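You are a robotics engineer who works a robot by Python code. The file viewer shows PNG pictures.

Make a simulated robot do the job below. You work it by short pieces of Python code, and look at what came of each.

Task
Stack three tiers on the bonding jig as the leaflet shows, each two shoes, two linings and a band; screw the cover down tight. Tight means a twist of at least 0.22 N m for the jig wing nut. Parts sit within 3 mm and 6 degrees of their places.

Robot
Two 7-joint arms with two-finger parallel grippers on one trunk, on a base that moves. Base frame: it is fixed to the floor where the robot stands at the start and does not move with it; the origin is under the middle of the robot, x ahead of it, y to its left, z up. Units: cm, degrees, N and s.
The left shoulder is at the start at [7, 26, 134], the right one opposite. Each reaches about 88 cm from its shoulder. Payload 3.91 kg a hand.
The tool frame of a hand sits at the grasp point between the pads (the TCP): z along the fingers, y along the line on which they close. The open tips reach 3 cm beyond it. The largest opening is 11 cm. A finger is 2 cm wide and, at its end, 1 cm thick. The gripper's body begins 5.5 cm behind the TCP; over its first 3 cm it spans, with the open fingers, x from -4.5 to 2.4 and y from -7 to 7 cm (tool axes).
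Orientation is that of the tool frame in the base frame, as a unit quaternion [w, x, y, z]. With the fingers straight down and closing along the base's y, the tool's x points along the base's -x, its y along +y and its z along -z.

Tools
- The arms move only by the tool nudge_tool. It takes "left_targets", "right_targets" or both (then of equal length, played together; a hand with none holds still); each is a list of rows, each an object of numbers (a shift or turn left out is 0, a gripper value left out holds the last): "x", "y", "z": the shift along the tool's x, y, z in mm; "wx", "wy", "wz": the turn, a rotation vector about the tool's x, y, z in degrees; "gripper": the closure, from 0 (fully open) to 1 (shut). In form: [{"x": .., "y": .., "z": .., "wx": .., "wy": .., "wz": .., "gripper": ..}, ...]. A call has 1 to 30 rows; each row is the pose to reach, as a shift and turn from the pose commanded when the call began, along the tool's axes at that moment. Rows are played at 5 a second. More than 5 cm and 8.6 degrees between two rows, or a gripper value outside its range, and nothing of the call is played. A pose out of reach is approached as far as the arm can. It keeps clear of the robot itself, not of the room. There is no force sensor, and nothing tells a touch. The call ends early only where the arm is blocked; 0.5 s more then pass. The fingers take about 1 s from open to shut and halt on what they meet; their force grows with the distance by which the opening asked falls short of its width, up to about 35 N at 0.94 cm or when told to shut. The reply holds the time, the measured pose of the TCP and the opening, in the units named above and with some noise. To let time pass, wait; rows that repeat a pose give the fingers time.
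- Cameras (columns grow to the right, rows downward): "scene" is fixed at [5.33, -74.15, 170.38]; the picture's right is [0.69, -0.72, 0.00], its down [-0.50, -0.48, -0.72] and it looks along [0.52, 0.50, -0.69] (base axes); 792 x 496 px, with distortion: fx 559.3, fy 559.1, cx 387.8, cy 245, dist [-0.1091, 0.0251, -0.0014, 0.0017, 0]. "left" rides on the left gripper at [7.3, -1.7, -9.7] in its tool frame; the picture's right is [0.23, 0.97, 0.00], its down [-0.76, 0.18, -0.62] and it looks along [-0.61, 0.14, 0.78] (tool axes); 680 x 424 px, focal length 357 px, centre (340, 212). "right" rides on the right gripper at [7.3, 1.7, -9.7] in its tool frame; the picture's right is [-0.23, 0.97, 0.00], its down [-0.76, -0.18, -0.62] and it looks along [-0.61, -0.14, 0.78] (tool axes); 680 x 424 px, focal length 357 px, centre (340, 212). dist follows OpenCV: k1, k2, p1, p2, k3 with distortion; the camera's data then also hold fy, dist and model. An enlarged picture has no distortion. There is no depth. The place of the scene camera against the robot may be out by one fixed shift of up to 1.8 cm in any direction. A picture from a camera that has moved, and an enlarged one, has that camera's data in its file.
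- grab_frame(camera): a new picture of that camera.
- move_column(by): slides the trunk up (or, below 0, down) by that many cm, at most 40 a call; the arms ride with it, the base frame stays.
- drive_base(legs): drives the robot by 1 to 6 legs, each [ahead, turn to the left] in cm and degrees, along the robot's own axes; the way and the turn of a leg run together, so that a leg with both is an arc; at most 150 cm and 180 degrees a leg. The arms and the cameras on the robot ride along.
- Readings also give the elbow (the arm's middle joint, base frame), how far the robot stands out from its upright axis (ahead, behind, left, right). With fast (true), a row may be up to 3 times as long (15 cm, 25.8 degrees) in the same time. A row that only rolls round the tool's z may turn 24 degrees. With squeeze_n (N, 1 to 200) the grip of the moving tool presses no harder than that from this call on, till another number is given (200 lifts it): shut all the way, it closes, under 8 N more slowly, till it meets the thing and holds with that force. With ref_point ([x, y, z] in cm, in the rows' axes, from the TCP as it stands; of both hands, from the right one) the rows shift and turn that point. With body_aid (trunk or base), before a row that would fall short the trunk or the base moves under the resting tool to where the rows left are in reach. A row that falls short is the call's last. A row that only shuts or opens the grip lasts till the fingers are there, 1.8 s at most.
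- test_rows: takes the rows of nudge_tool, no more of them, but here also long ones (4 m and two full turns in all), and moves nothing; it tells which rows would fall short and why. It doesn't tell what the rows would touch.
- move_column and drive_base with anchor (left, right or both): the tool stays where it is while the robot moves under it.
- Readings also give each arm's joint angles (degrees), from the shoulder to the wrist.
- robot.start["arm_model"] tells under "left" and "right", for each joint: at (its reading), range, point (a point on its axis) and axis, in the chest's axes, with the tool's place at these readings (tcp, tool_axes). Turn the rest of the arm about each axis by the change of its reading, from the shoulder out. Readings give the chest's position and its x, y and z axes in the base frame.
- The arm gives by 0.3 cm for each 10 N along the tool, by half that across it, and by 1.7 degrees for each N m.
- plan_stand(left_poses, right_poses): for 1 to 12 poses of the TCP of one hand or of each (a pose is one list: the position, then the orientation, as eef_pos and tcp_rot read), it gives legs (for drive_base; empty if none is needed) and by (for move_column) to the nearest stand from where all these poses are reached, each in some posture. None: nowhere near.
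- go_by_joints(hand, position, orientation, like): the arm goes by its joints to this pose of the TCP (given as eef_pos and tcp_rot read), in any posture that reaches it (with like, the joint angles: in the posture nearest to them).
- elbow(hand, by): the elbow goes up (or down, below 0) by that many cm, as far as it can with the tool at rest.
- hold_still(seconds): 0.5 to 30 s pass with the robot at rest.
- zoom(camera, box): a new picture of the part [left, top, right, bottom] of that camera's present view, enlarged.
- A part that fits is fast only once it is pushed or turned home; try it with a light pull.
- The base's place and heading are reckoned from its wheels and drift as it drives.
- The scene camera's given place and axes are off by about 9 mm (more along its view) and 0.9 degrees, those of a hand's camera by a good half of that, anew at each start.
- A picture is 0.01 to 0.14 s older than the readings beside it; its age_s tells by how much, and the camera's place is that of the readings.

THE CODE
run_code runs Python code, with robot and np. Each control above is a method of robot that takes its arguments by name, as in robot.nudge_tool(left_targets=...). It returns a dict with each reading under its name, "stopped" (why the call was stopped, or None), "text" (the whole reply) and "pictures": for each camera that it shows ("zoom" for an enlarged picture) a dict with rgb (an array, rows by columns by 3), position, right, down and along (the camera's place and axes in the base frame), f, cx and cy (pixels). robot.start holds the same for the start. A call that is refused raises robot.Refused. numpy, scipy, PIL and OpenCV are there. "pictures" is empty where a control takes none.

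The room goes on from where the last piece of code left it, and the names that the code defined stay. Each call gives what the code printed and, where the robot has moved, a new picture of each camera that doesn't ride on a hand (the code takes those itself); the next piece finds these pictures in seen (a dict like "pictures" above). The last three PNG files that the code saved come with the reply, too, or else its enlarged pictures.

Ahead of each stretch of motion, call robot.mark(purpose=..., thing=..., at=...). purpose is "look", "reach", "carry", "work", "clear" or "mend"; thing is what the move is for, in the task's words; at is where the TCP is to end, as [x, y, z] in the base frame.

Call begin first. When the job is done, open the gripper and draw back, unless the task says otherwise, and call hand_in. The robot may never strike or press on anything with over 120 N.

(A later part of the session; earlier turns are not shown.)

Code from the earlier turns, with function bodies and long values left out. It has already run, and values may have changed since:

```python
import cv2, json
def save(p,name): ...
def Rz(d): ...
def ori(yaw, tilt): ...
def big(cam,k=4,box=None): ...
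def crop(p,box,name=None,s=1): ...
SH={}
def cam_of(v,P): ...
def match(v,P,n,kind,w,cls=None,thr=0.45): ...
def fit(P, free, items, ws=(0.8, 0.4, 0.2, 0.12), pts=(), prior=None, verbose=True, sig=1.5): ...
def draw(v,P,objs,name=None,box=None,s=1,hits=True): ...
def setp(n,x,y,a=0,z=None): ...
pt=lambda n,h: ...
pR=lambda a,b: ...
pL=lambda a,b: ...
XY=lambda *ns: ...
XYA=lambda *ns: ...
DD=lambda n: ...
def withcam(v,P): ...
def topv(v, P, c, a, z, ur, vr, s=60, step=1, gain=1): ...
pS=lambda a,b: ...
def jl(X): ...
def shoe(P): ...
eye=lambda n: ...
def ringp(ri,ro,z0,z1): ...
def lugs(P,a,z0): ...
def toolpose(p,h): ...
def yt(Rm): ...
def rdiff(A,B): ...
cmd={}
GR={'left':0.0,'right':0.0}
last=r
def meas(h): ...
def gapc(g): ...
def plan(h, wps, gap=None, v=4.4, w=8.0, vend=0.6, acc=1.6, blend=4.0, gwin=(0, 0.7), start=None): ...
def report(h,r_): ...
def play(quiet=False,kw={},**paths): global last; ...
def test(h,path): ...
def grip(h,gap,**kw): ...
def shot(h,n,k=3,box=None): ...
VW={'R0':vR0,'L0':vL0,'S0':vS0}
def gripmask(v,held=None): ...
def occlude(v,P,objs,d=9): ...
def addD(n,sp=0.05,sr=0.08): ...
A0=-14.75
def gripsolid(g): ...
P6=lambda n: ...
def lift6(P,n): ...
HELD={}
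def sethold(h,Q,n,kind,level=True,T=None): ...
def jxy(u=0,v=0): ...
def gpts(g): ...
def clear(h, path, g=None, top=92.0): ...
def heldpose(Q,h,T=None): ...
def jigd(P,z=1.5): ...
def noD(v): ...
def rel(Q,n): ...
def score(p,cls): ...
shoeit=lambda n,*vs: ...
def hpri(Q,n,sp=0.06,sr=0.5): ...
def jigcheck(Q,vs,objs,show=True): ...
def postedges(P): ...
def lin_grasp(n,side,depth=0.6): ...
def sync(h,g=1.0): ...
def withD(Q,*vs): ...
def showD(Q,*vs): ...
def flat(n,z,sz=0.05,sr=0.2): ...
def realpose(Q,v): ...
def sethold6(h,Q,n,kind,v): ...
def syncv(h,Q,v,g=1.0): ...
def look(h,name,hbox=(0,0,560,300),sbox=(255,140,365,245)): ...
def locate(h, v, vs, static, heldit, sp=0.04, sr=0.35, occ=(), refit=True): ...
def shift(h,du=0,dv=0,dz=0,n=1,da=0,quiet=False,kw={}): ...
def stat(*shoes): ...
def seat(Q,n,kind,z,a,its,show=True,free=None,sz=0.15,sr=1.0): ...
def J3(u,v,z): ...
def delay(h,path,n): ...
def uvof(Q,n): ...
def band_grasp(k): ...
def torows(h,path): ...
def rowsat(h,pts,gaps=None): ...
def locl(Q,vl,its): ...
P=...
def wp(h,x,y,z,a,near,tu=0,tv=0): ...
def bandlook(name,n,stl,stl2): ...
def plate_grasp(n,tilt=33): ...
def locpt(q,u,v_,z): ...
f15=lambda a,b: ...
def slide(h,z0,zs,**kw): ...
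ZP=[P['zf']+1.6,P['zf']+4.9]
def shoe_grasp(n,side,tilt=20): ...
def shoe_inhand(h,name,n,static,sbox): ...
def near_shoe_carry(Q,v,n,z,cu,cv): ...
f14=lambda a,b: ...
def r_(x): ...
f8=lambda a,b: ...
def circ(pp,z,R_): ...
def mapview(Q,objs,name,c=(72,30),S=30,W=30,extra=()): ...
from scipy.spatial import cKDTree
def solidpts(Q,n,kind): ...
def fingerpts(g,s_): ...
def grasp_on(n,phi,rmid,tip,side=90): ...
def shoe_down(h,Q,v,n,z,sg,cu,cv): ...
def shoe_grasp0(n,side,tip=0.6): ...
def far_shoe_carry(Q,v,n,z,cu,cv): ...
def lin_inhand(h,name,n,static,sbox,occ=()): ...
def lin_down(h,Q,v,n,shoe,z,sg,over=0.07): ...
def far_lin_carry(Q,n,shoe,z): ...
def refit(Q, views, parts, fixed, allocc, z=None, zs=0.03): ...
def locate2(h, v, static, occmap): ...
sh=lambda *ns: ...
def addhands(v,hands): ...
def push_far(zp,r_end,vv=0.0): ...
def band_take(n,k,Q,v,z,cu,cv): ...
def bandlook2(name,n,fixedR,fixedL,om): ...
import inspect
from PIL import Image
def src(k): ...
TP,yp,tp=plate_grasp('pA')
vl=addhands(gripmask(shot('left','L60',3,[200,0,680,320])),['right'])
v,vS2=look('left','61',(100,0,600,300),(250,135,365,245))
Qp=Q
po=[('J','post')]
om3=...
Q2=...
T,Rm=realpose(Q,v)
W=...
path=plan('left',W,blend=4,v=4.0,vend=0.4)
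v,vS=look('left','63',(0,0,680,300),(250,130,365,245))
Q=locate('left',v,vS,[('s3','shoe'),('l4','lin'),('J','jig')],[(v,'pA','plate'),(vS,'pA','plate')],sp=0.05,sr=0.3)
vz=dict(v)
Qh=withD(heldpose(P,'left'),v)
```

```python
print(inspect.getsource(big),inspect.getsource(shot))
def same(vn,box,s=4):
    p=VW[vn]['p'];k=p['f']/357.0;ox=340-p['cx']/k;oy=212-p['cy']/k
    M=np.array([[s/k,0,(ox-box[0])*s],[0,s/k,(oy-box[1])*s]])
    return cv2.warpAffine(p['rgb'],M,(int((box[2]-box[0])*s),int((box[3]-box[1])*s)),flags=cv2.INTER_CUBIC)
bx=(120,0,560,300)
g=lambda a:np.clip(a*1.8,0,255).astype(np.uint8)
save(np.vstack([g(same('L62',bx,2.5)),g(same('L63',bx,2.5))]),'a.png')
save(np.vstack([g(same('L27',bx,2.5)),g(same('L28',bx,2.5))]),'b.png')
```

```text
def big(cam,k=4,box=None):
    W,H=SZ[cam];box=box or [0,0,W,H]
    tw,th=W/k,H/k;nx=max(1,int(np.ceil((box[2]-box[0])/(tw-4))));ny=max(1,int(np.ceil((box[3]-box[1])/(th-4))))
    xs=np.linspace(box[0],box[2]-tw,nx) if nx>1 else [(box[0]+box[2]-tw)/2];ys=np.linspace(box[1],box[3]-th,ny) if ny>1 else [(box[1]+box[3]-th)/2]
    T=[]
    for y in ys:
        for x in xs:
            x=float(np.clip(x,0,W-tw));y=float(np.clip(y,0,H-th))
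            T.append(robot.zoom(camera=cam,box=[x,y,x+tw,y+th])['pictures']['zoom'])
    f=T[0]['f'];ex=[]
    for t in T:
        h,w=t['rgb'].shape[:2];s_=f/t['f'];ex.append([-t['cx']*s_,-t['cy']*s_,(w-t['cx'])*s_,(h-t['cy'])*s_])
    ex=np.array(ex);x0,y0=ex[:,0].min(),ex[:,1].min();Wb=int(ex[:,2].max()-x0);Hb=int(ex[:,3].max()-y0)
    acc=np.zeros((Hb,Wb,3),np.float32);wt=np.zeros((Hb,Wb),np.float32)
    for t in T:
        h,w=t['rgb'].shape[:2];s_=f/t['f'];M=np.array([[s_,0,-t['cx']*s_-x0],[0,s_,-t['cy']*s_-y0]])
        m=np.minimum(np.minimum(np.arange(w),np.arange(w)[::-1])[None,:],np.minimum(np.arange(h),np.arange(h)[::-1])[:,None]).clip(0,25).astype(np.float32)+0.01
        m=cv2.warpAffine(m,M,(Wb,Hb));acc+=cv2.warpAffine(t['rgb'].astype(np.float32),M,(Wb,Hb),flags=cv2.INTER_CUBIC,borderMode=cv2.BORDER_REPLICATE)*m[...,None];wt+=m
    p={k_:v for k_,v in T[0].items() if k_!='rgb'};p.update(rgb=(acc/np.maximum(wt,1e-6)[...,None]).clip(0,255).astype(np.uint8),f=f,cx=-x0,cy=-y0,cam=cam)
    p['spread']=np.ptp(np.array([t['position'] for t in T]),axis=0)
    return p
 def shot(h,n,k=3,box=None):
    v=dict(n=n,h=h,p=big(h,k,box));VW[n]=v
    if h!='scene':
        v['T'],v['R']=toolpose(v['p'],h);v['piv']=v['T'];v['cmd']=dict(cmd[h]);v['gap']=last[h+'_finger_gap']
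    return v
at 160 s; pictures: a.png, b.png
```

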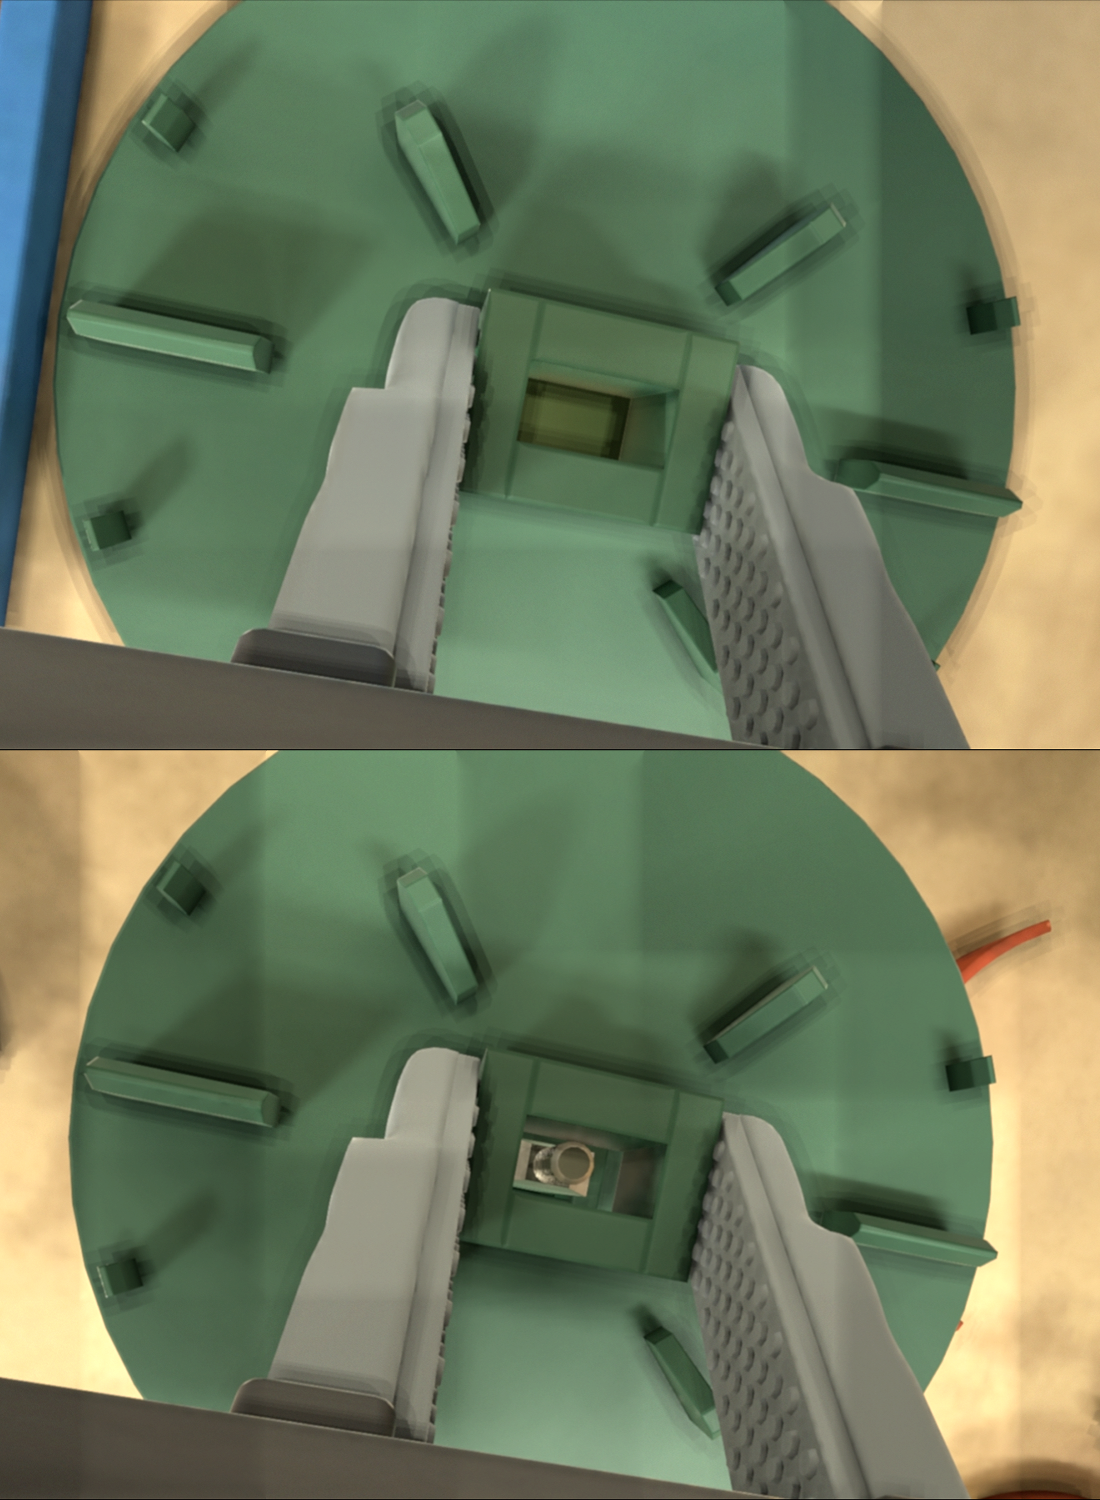

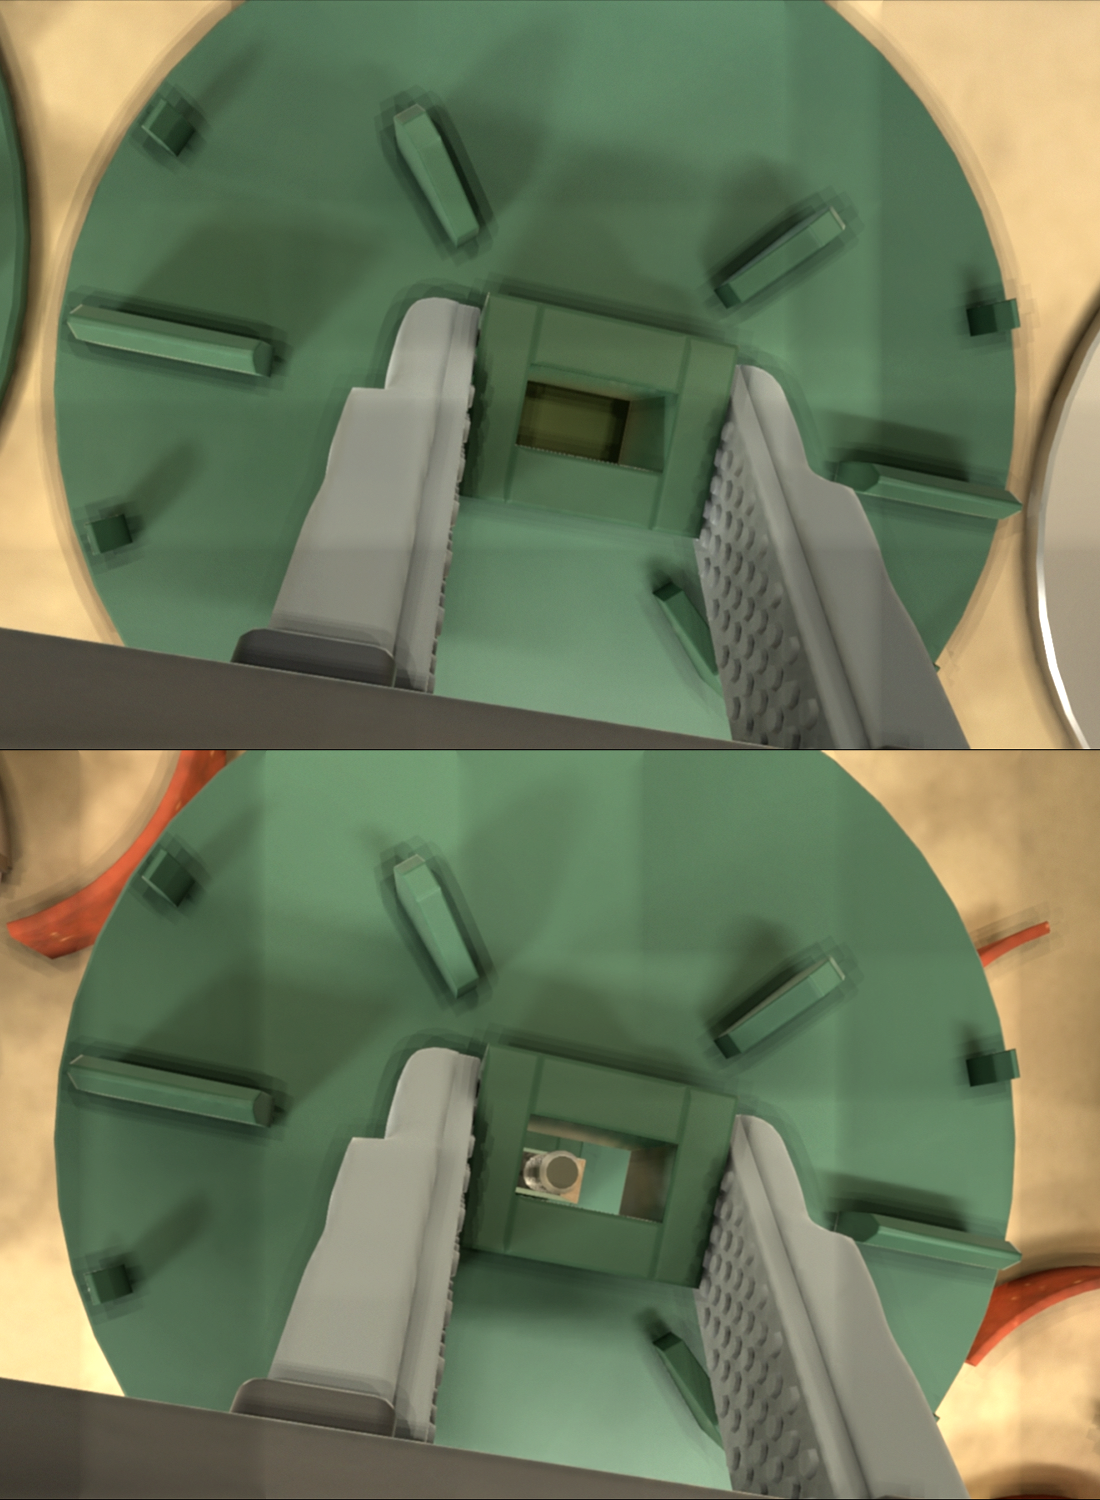

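```python
Q['pA.z']-=0.5
Q=fit(Q,P6('pA'),[(v,'pA','plate'),(vS,'pA','plate')],ws=(0.4,0.2,0.1),prior={**hpri(Q,'pA',0.4,2),'pA.a':(Q['pA.a'],0.01)});rel(Q,'pA')
q=cam_of(vz,Q);f15=lambda a,b:((a+.5)/1.5-.5,(b+.5)/1.5-.5);zt=Q['pA.z']
H4=np.array([locpt(q,*f15(*a),zt+3.2) for a in[(469,194),(976,299),(921,565),(418,456)]]);print(H4,H4.mean(0))
print('bottom',[locpt(q,*f15(*a),zt) for a in[(816,327),(776,536),(450,280)]])
print('tip',locpt(q,*f15(640,368),P['zf']+P['tip.h']))
print(last['left_finger_gap'],GR)
draw(v,Q,[('pA','pd')],'a.png',s=0.6);draw(vS,Q,[('pA','pd')],'c.png',s=1);draw(vz,Q,[('pA','hole'),('J','tip')],'b.png',s=1.5,hits=False);
```

```text
L63:pA n50 m0.3 | S63:pA n120 m0.5
pA.x=64.851(0.014), pA.y=7.215(0.013), pA.z=103.553(0.015), pA.a=-14.816(0.010), pA.rx=0.281(0.179), pA.ry=0.226(0.149)
pA u,v= [-0.203, 0.188] z=14.51 a=-0.07 tilt about u,v= [0.21, 0.29]
[[  0.38   1.26 106.75]
 [  0.38  -0.88 106.75]
 [ -0.73  -0.87 106.75]
 [ -0.69   1.27 106.75]] [ -0.16   0.2  106.75]
bottom [array([  0.37,  -0.89, 103.55]), array([ -0.72,  -0.9 , 103.55]), array([  0.23,   1.  , 103.55])]
tip [ -0.01  -0.03 103.57]
3.58 {'left': 1.0, 'right': 0.7454545454545455}
at 160 s; pictures: a.png, c.png, b.png
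```

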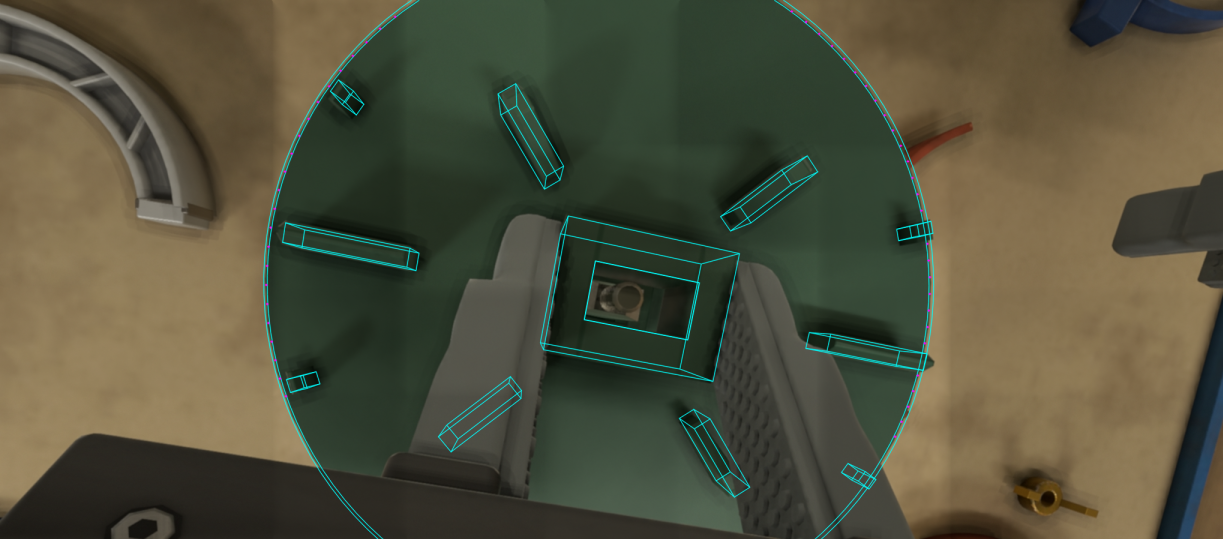

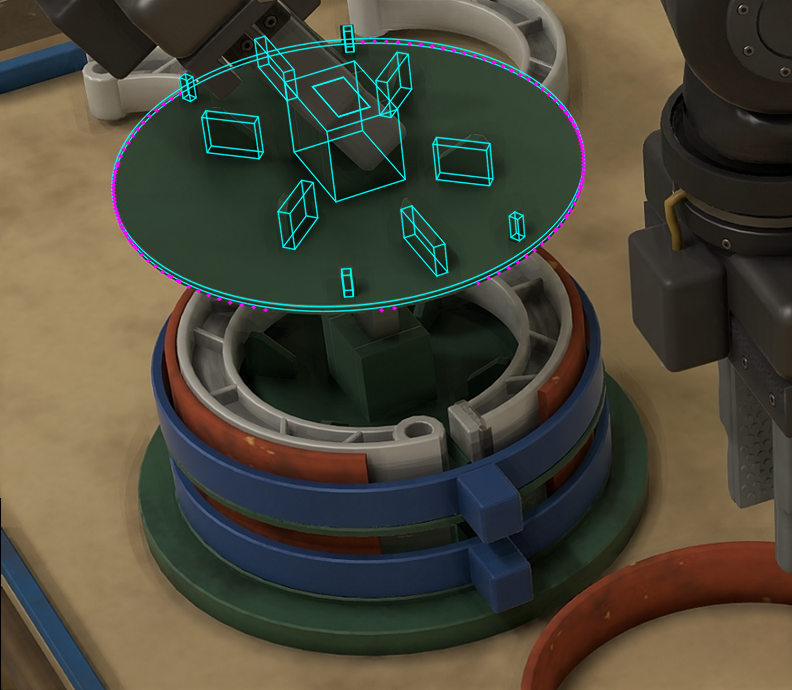

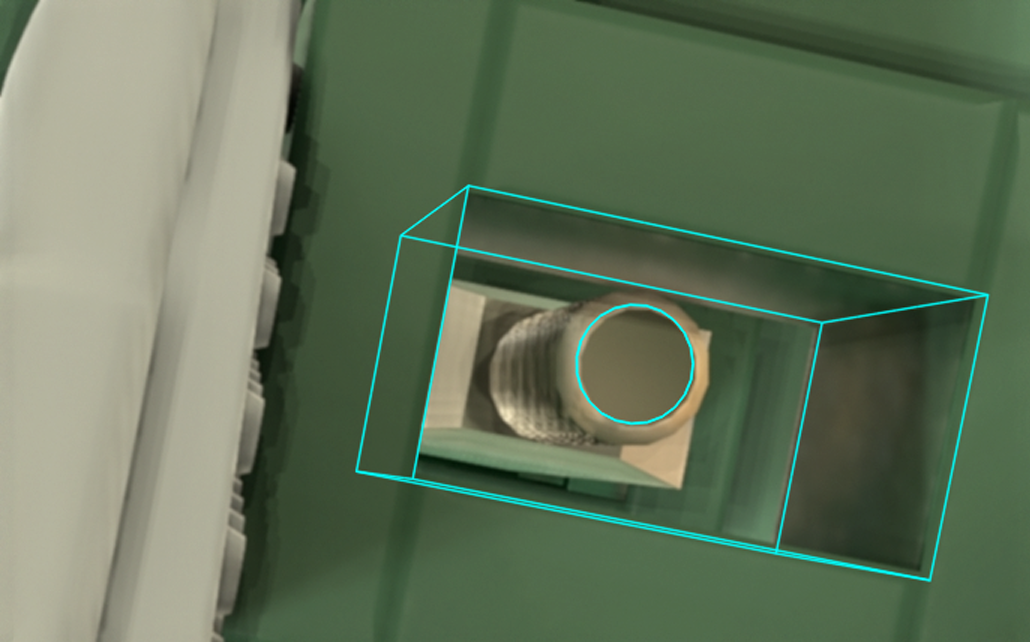

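```python
sethold6('left',Q,'pA','plate',v);print(HELD['left']['t'])
T0=cmd['left']['T'].copy();d=Rz(A0)@[0.15,-0.17,0];z0=Q['pA.z']
zs=[103.45,102.9,101.9,100.9,100.25,99.7,99.1,98.3,97.6,97.25]
play(left=rowsat('left',[T0+d+[0,0,z-z0] for z in zs]))
v,vS=look('left','64',(0,0,680,300),(250,135,365,245))
Q=locate('left',v,vS,[('s3','shoe'),('l4','lin'),('J','jig')],[(v,'pA','plate'),(vS,'pA','plate')],sp=0.3,sr=1.0)
draw(v,Q,[('pA','pd')],'a.png',s=0.5);crop(vS['p'],[0,0,2000,2000],'b.png',1.2);
```

```text
[-1.61 -0.03  4.59]
left t 163.1 stopped None cmd [ 63.96   7.12 102.  ] cam-cmd [-0.12  0.13 -0.07] [-0.02 -0.15 -0.15] eef-cmd [-0.08  0.25  0.09] [ 0.   -0.26 -0.12] gap 3.58 q [103.1, -12.8, -124.4, 110.7, -68.0, -28.9, 32.8] chestz 133.57
[('s3', 25), ('l4', 119), ('J', 0)] sd [0.02, 0.04, 0.03, 0.11, 0.12, 0.03]
L64 offset [-0.064, -0.066, 0.081, -0.056, 0.072, 0.116]
pA u,v= [-0.084, -0.089] z=8.24 a=-0.04 tilt about u,v= [0.33, 0.19]
[('L64', 45), ('S64', 124)] sd [0.02, 0.01, 0.02, 1.0, 0.18, 0.16]
pA u,v= [-0.099, -0.09] z=8.26 a=-0.04 tilt about u,v= [0.26, 0.21]
at 163 s; pictures: scene, a.png, b.png
```

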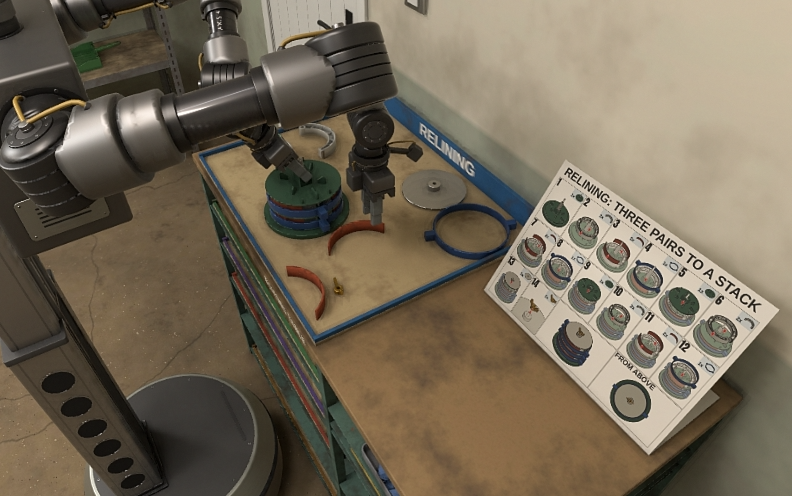

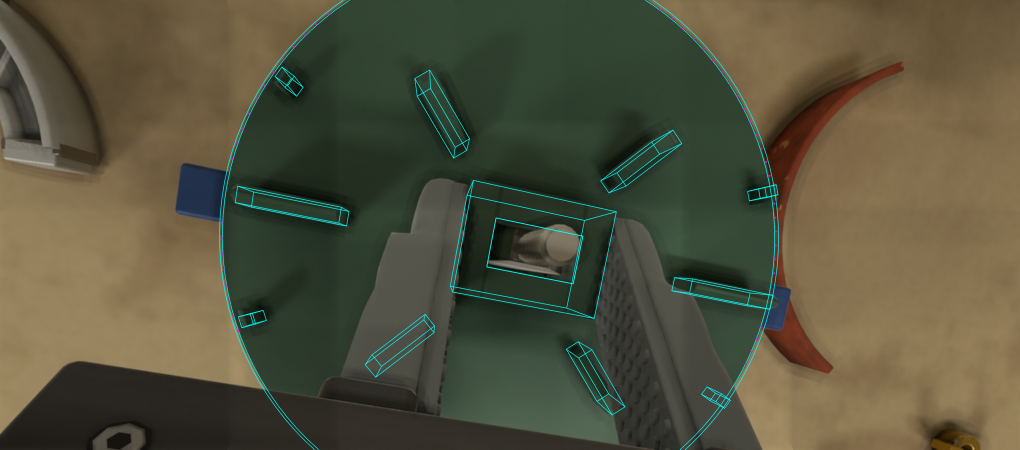

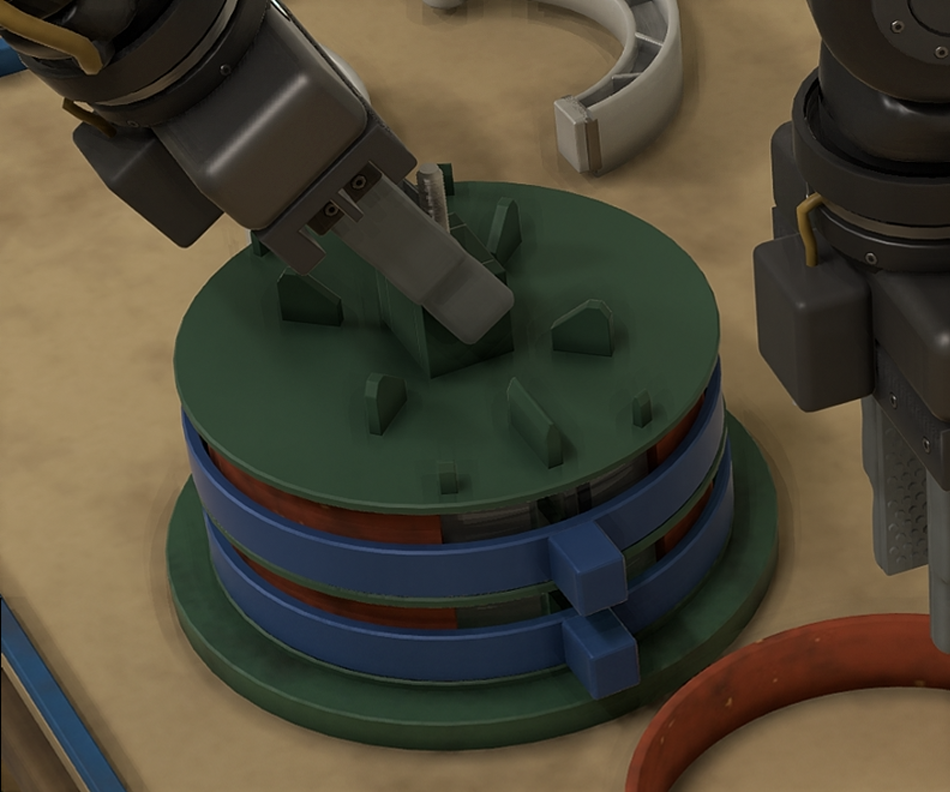

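```python
shift('left',0.03,0.08,-0.36)
robot.mark(purpose='clear',thing='spacer plate',at=list(cmd['left']['T']+[-3,1,6]))
grip('left',5.0);HELD.pop('left')
v,vS=look('left','65',(0,0,680,300),(250,135,365,245))
Q0=Q;Q=locate('left',v,vS,[('s3','shoe'),('l4','lin')],[])
Q.update({k:Q0[k] for k in P6('pA')});Q['pA.z']=P['zf']+7.95
Q=fit(Q,P6('pA'),[(v,'pA','plate'),(vS,'pA','plate')],ws=(0.25,0.12),prior={**flat('pA',P['zf']+7.9,0.2,0.5),'pA.a':(A0,0.01)});rel(Q,'pA');rel(P,'pB')
crop(vS['p'],[0,0,2000,2000],'b.png',1.2);draw(v,Q,[('pA','pd')],'a.png',s=0.5);
```

```text
left t 163.7 stopped None cmd [ 64.01   7.19 101.64] cam-cmd [-0.09  0.07  0.04] [ 0.01 -0.42 -0.02] eef-cmd [-0.16  0.25  0.22] [-0.09 -0.36 -0.26] gap 3.58 q [102.7, -12.9, -124.7, 110.6, -68.1, -29.5, 32.9] chestz 133.56
left t 164.3 stopped None cmd [ 64.01   7.19 101.64] cam-cmd [-0.14  0.22 -0.17] [ 0.28 -0.14 -0.16] eef-cmd [-0.14  0.23  0.03] [ 0.27 -0.15 -0.16] gap 5.05 q [102.5, -12.9, -124.7, 110.3, -68.0, -29.1, 32.6] chestz 133.54
[('s3', 23), ('l4', 117)] sd [0.02, 0.04, 0.03, 0.11, 0.12, 0.03]
L65 offset [-0.126, -0.118, 0.097, -0.101, 0.121, 0.104]
L65:pA n41 m0.6 | S65:pA n123 m0.3
pA.x=64.893(0.016), pA.y=6.962(0.014), pA.z=97.108(0.019), pA.a=-14.750(0.010), pA.rx=0.224(0.177), pA.ry=-0.167(0.153)
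pA u,v= [-0.098, -0.046] z=8.06 a=0.00 tilt about u,v= [0.26, -0.1]
pB u,v= [-0.03, 0.03] z=4.67 a=-0.00 tilt about u,v= [0.0, 0.01]
at 164 s; pictures: scene, b.png, a.png
```

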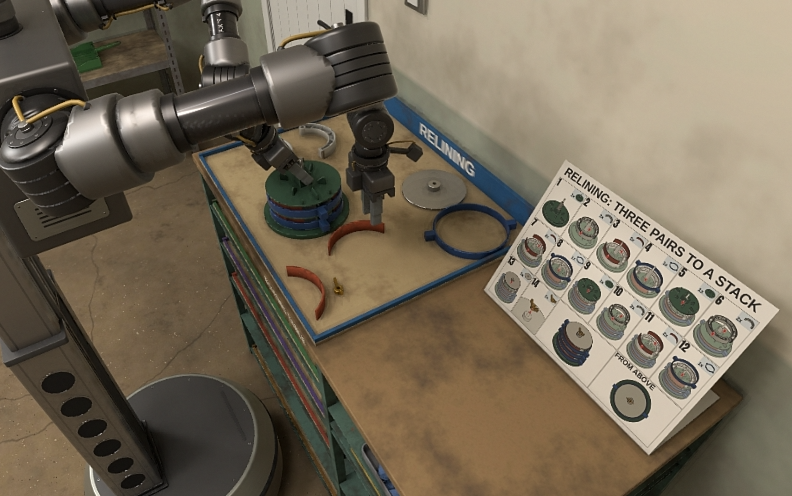

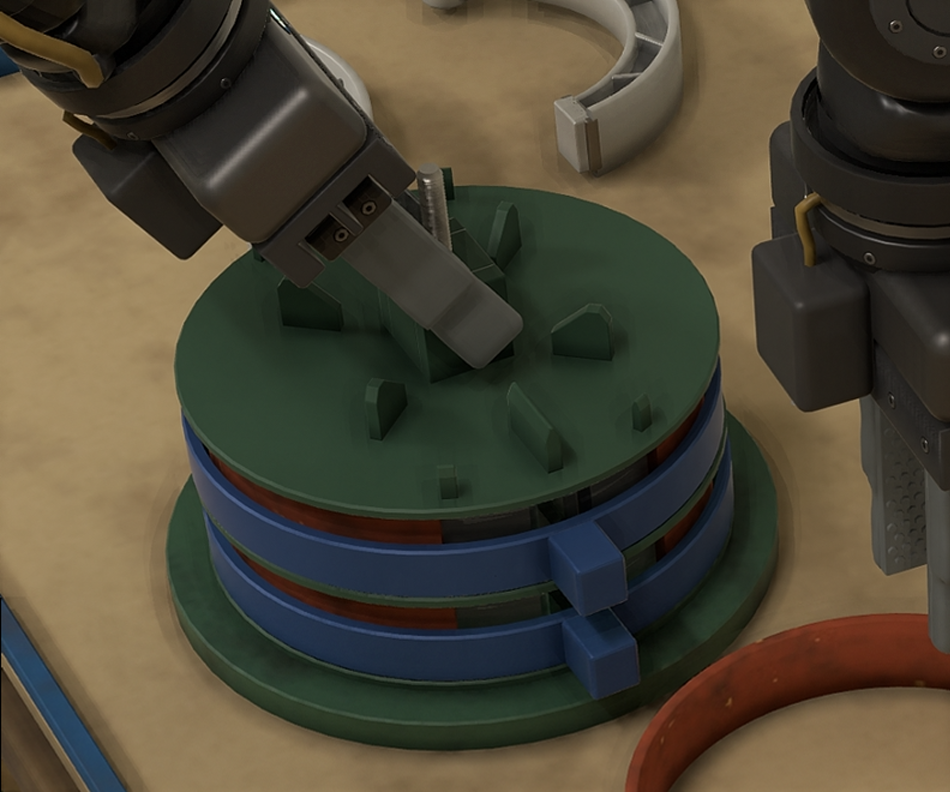

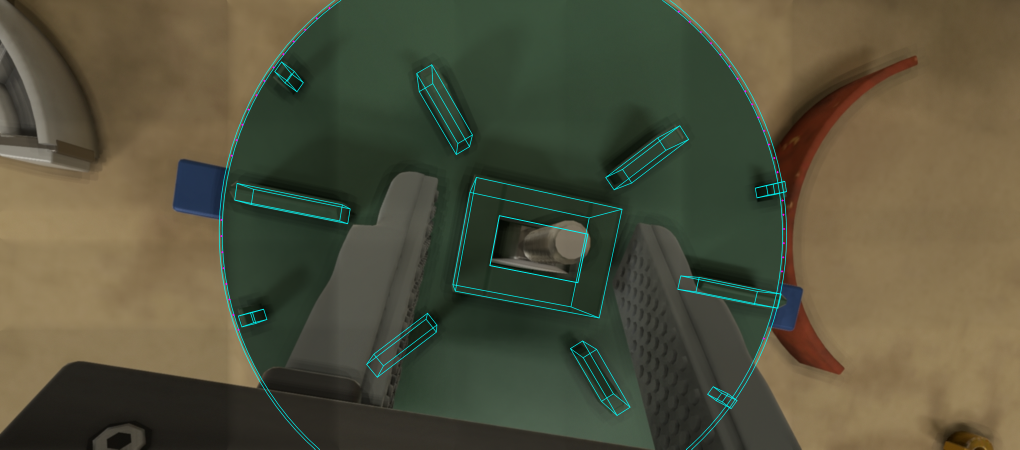

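```python
for k in P6('pA'):P[k]=Q[k]
P['pA.rx']=P['pA.ry']=0
ZP.append(P['zf']+8.34)
syncv('left',Q,v,0.5)
T,yw,_=shoe_grasp0('s3',90);c=cmd['left'];print(T,yw)
pl=plan('left',[(c['T']+Rz(A0)@[-3.5,0,6.5],c['yaw'],33),(J3(-3,9,108.5),10,22),(T+[0,0,9],yw-8,2),(T+[0,0,4],yw,0),(T,yw,0)],gap=4.0,gwin=(0.3,0.7),blend=3,vend=0.4);clear('left',pl);test('left',pl)
t5=cKDTree(solidpts(P,'s5','shoe'));Rt=ori(yw,0)
print('finger to s5',[t5.query(fingerpts(4.0,s_)@Rt.T+T)[0].min() for s_ in(1,-1)])
Image.fromarray(np.zeros((8,8,3),np.uint8)).save('x.png')
```

```text
left real-cmd [-0.27  0.1  -0.07] [ 0.18 -0.01 -0.06]
[76.36 28.83 92.65] 78.06690801515255
hand-post [1.5, 2.2, 2.9, 2.7, 4.0, 6.1, 7.8, 9.5, 10.7, 12.1, 13.6, 15.5, 17.6, 19.2, 18.8, 18.6, 18.6, 18.6]
hand z [99.9, 102.6, 105.1, 105.2, 105.3, 105.1, 104.4, 103.5, 102.7, 101.9, 101.0, 100.2, 99.4, 98.1, 94.9, 92.3, 90.5, 89.6]
18 rows: every row is in reach
finger to s5 [np.float64(5.54459095600944), np.float64(9.614897160726638)]
at 164 s; pictures: scene, x.png
```

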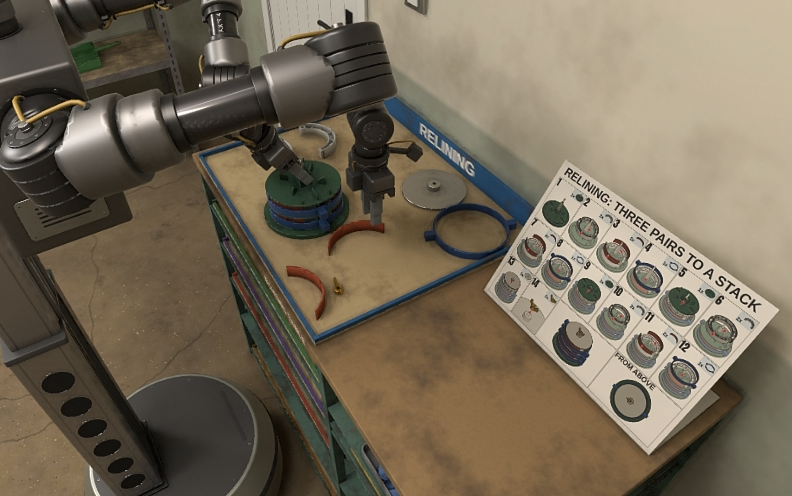

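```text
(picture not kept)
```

```python
robot.mark(purpose='reach',thing='shoe',at=list(T))
play(left=pl)
v=gripmask(shot('left','L66',3,[0,0,680,300]));Q=locate('left',v,None,[('s3','shoe'),('s5','shoe')],[]);Tr,Rm=realpose(Q,v);e=Tr-T;print('real-target',e,rdiff(Rm,ori(yw,0)))
if np.abs(e).max()<0.35:
    grip('left',0)
    Q,v,vS=shoe_inhand('left','67','s3',[('s5','shoe')],(240,115,360,245))
    draw(v,Q,[('s3','shoe')],'a.png',s=0.6);crop(vS['p'],[0,0,2000,2000],'b.png',1.0)
else: draw(v,Q,[('s3','shoe')],'a.png',s=0.6)
```

```text
left t 168.4 stopped None cmd [76.36 28.83 92.65] cam-cmd [ 0.25  0.17 -0.07] [-0.11  0.13 -0.2 ] eef-cmd [0.12 0.15 0.03] [-0.23  0.11 -0.25] gap 4.05 q [92.0, 23.1, -127.3, 86.1, -53.5, 4.3, 65.3] chestz 133.57
[('s3', 54), ('s5', 47)] sd [0.01, 0.01, 0.03, 0.12, 0.1, 0.08]
L66 offset [-0.099, -0.095, 0.025, 0.032, 0.043, 0.088]
real-target [ 0.15  0.08 -0.05] [-0.08  0.17 -0.11]
left t 169.2 stopped None cmd [76.36 28.83 92.65] cam-cmd [ 0.27  0.19 -0.09] [-0.11  0.18 -0.21] eef-cmd [0.13 0.16 0.  ] [-0.23  0.11 -0.32] gap 2.26 q [91.9, 23.1, -127.2, 86.0, -53.6, 4.3, 65.2] chestz 133.57
[('s5', 58)] sd [0.03, 0.02, 0.04, 0.13, 0.13, 0.13]
L67 offset [-0.032, -0.083, -0.017, 0.025, 0.09, -0.142]
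L67:s3 n45 m0.3 | L67:s3 n0 m0.0 | S67:s3 n68 m0.8 | S67:s3 n21 m0.9
s3.x=70.461(0.010), s3.y=30.357(0.014), s3.z=89.042(0.018), s3.a=-13.090(0.219), s3.rx=-0.055(0.172), s3.ry=0.063(0.219)
s3 u,v= [-0.67, 23.996] z=-0.01 a=1.66 tilt about u,v= [-0.07, 0.05]
s3 u,v= [-0.818, 23.718] z=0.00 a=2.82 tilt about u,v= [0.0, 0.0]
at 169 s; pictures: scene, a.png, b.png
```

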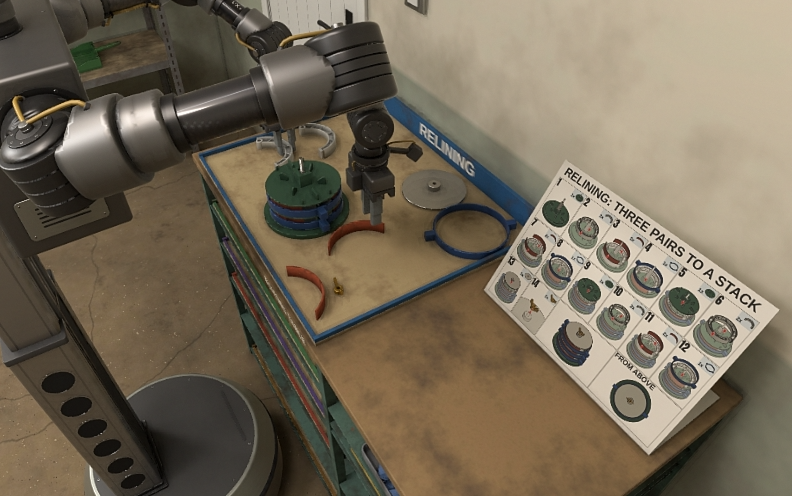

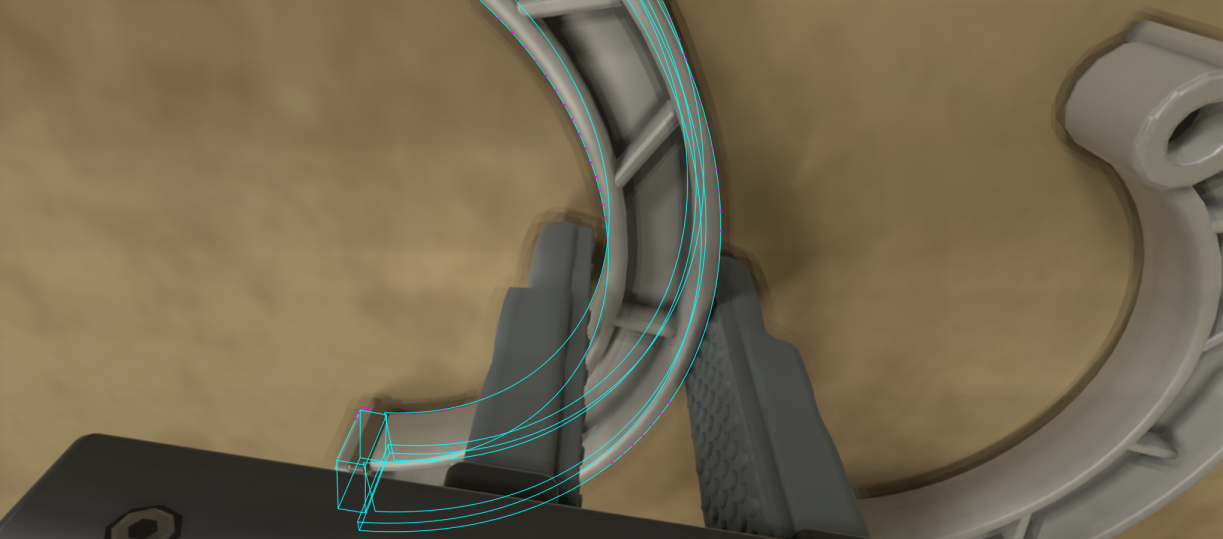

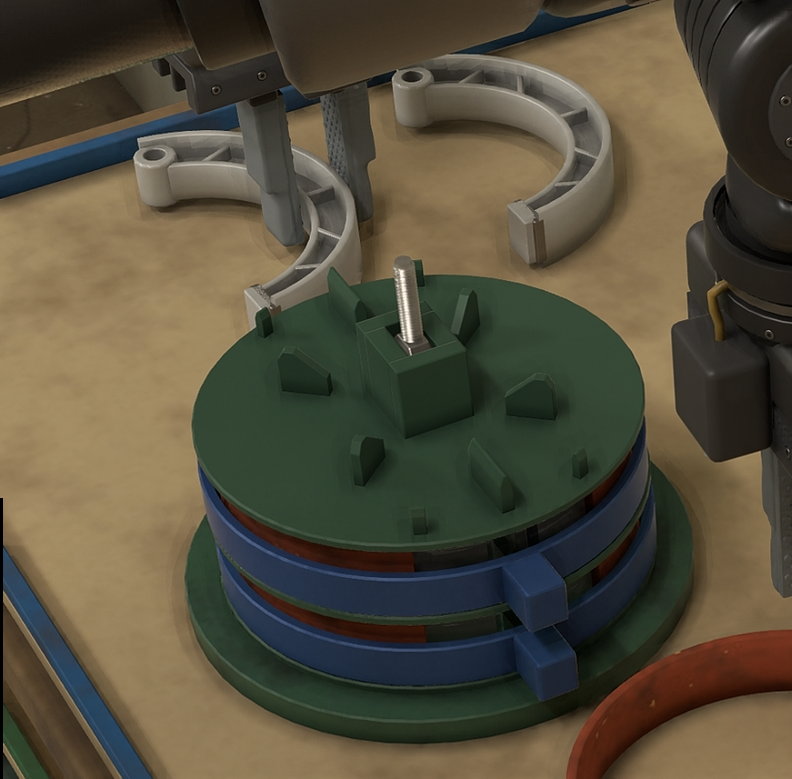

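```python
Qp=fit(dict(P),P6('pA'),[(vS,'pA','plate')],ws=(0.2,0.1),prior={**flat('pA',P['zf']+8.05,0.03,0.3),'pA.a':(A0,0.01)});rel(Qp,'pA')
for k in P6('s3'):P[k]=Q[k]
cu,cv=-0.07,0.0;z=ZP[2]
sethold6('left',Q,'s3','shoe',v);syncv('left',Q,v,0.4);print(HELD['left']['t'])
W=[wp('left',Q['s3.x'],Q['s3.y'],P['zf']+6,Q['s3.a'],75),(np.array([66,23,109.4]),-15,0),wp('left',*jxy(),105.8,A0-152,-75),wp('left',*jxy(cu,cv),z+6,A0-180,-105),wp('left',*jxy(cu,cv),z+2.8,A0-180,-105)]
path=plan('left',W,w=7.2,v=3.6,blend=3,vend=0.4);clear('left',path,2.3);test('left',path)
def stackclear(h,path,ztop,r=10.3):
    H=HELD[h];o=[]
    for T,Rm,_,g in path:
        X=(np.vstack(SH[H['kind']](P)[1])@H['R'].T+H['t'])@Rm.T+T;rr=np.linalg.norm(X[:,:2]-[P['J.x'],P['J.y']],axis=1);o.append(np.hypot(np.maximum(rr-r,0),np.maximum(X[:,2]-ztop,0)).min())
    print('part-stack',np.round(o,1).tolist())
stackclear('left',path,z+2.4)
Image.fromarray(np.zeros((8,8,3),np.uint8)).save('x.png')
```

```text
S67:pA n133 m0.4
pA.x=64.909(0.029), pA.y=6.980(0.039), pA.z=97.098(0.029), pA.a=-14.750(0.010), pA.rx=0.232(0.154), pA.ry=-0.169(0.156)
pA u,v= [-0.086, -0.024] z=8.05 a=-0.00 tilt about u,v= [0.27, -0.1]
left real-cmd [ 0.23  0.11 -0.11] [-0.09  0.27 -0.35]
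[ 0.08 -6.28  3.52]
hand-post [18.7, 18.9, 18.7, 18.4, 17.6, 16.9, 16.4, 16.1, 15.2, 14.6, 14.3, 14.2, 14.5, 14.3, 13.6, 12.0, 10.0, 8.3, 6.9, 6.0, 5.1, 4.0, 3.8, 4.4, 4.2, 3.9, 3.8, 3.9, 3.4, 3.2]
part-post [15.5, 15.5, 15.6, 15.8, 15.9, 16.0, 16.1, 16.1, 16.0, 15.9, 15.8, 15.6, 15.4, 15.1, 14.5, 12.9, 10.6, 8.2, 5.8, 3.6, 2.2, 2.6, 3.7, 5.1, 5.3, 5.0, 4.9, 4.9, 4.4, 4.2]
part z [90.7, 93.7, 95.8, 96.7, 97.5, 98.3, 99.1, 99.9, 100.8, 101.6, 102.4, 103.2, 104.1, 104.9, 105.6, 105.9, 105.9, 105.8, 105.8, 105.8, 105.8, 105.8, 105.8, 105.6, 105.1, 104.5, 103.9, 102.9, 101.1, 100.2]
30 rows: every row is in reach
part-stack [6.3, 6.4, 6.5, 6.6, 6.7, 6.9, 6.9, 6.9, 6.9, 7.0, 7.0, 7.1, 7.2, 7.3, 7.4, 6.7, 6.1, 6.1, 6.1, 6.1, 6.0, 6.0, 6.0, 5.9, 5.3, 4.7, 4.1, 3.1, 1.3, 0.4]
at 169 s; pictures: scene, x.png
```

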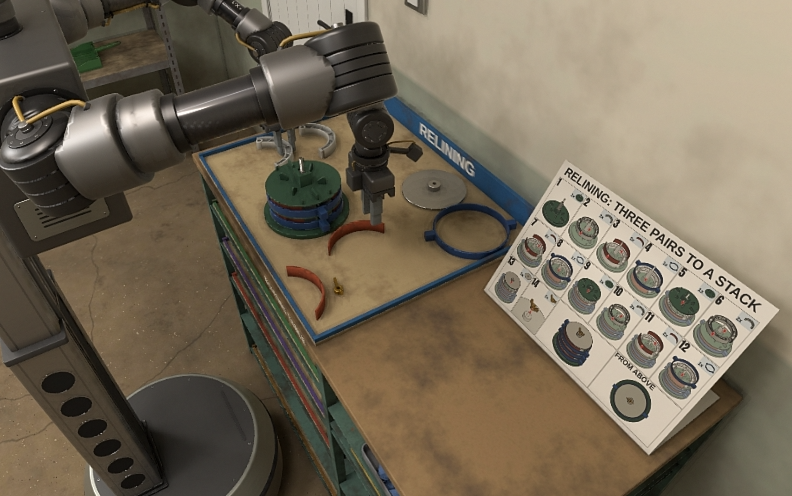

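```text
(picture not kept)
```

```python
W[-1]=wp('left',*jxy(cu,cv),z+3.2,A0-180,-105)
path=plan('left',W,w=7.3,v=3.65,blend=3,vend=0.4);print(len(path))
robot.mark(purpose='carry',thing='shoe',at=list(wp('left',*jxy(),z,A0-180,-105)[0]))
play(left=path)
v,vS=look('left','68',(0,0,680,300),(250,130,365,245))
st3=[('J','jig'),('pA','plate'),('l4','lin'),('l1','lin')]
Q=locate('left',v,vS,st3,shoeit('s3',v,vS),occ=[('J','post'),('pA','plate')],sp=0.1,sr=0.7)
draw(v,Q,[('s3','shoe'),('pA','pd')],'a.png',s=0.6);draw(vS,Q,[('s3','shoe')],'b.png',s=1.1);
save(np.vstack([same('L67',(150,0,500,300),2),same('L68',(150,0,500,300),2)]),'c.png')
```

```text
29
left t 175.5 stopped None cmd [ 58.84   8.59 104.09] cam-cmd [-0.14  0.11 -0.14] [-0.08 -0.15  0.14] eef-cmd [-0.2   0.05 -0.02] [ 0.03 -0.04 -0.03] gap 2.23 q [111.2, -7.4, -125.3, 106.8, -48.4, 9.9, -68.9] chestz 133.64
[('J', 5), ('pA', 38), ('l4', 0), ('l1', 0)] sd [0.03, 0.04, 0.03, 0.14, 0.12, 0.15]
L68 offset [-0.062, 0.009, 0.066, -0.002, 0.012, -0.003]
s3 u,v= [-0.292, 0.076] z=11.48 a=0.14 tilt about u,v= [-0.05, -0.15]
[('L68', 20), ('L68', 26), ('S68', 14), ('S68', 60)] sd [0.01, 0.02, 0.03, 0.21, 0.25, 0.34]
s3 u,v= [-0.295, 0.078] z=11.48 a=0.31 tilt about u,v= [-0.19, -0.04]
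at 176 s; pictures: scene, a.png, b.png, c.png
```

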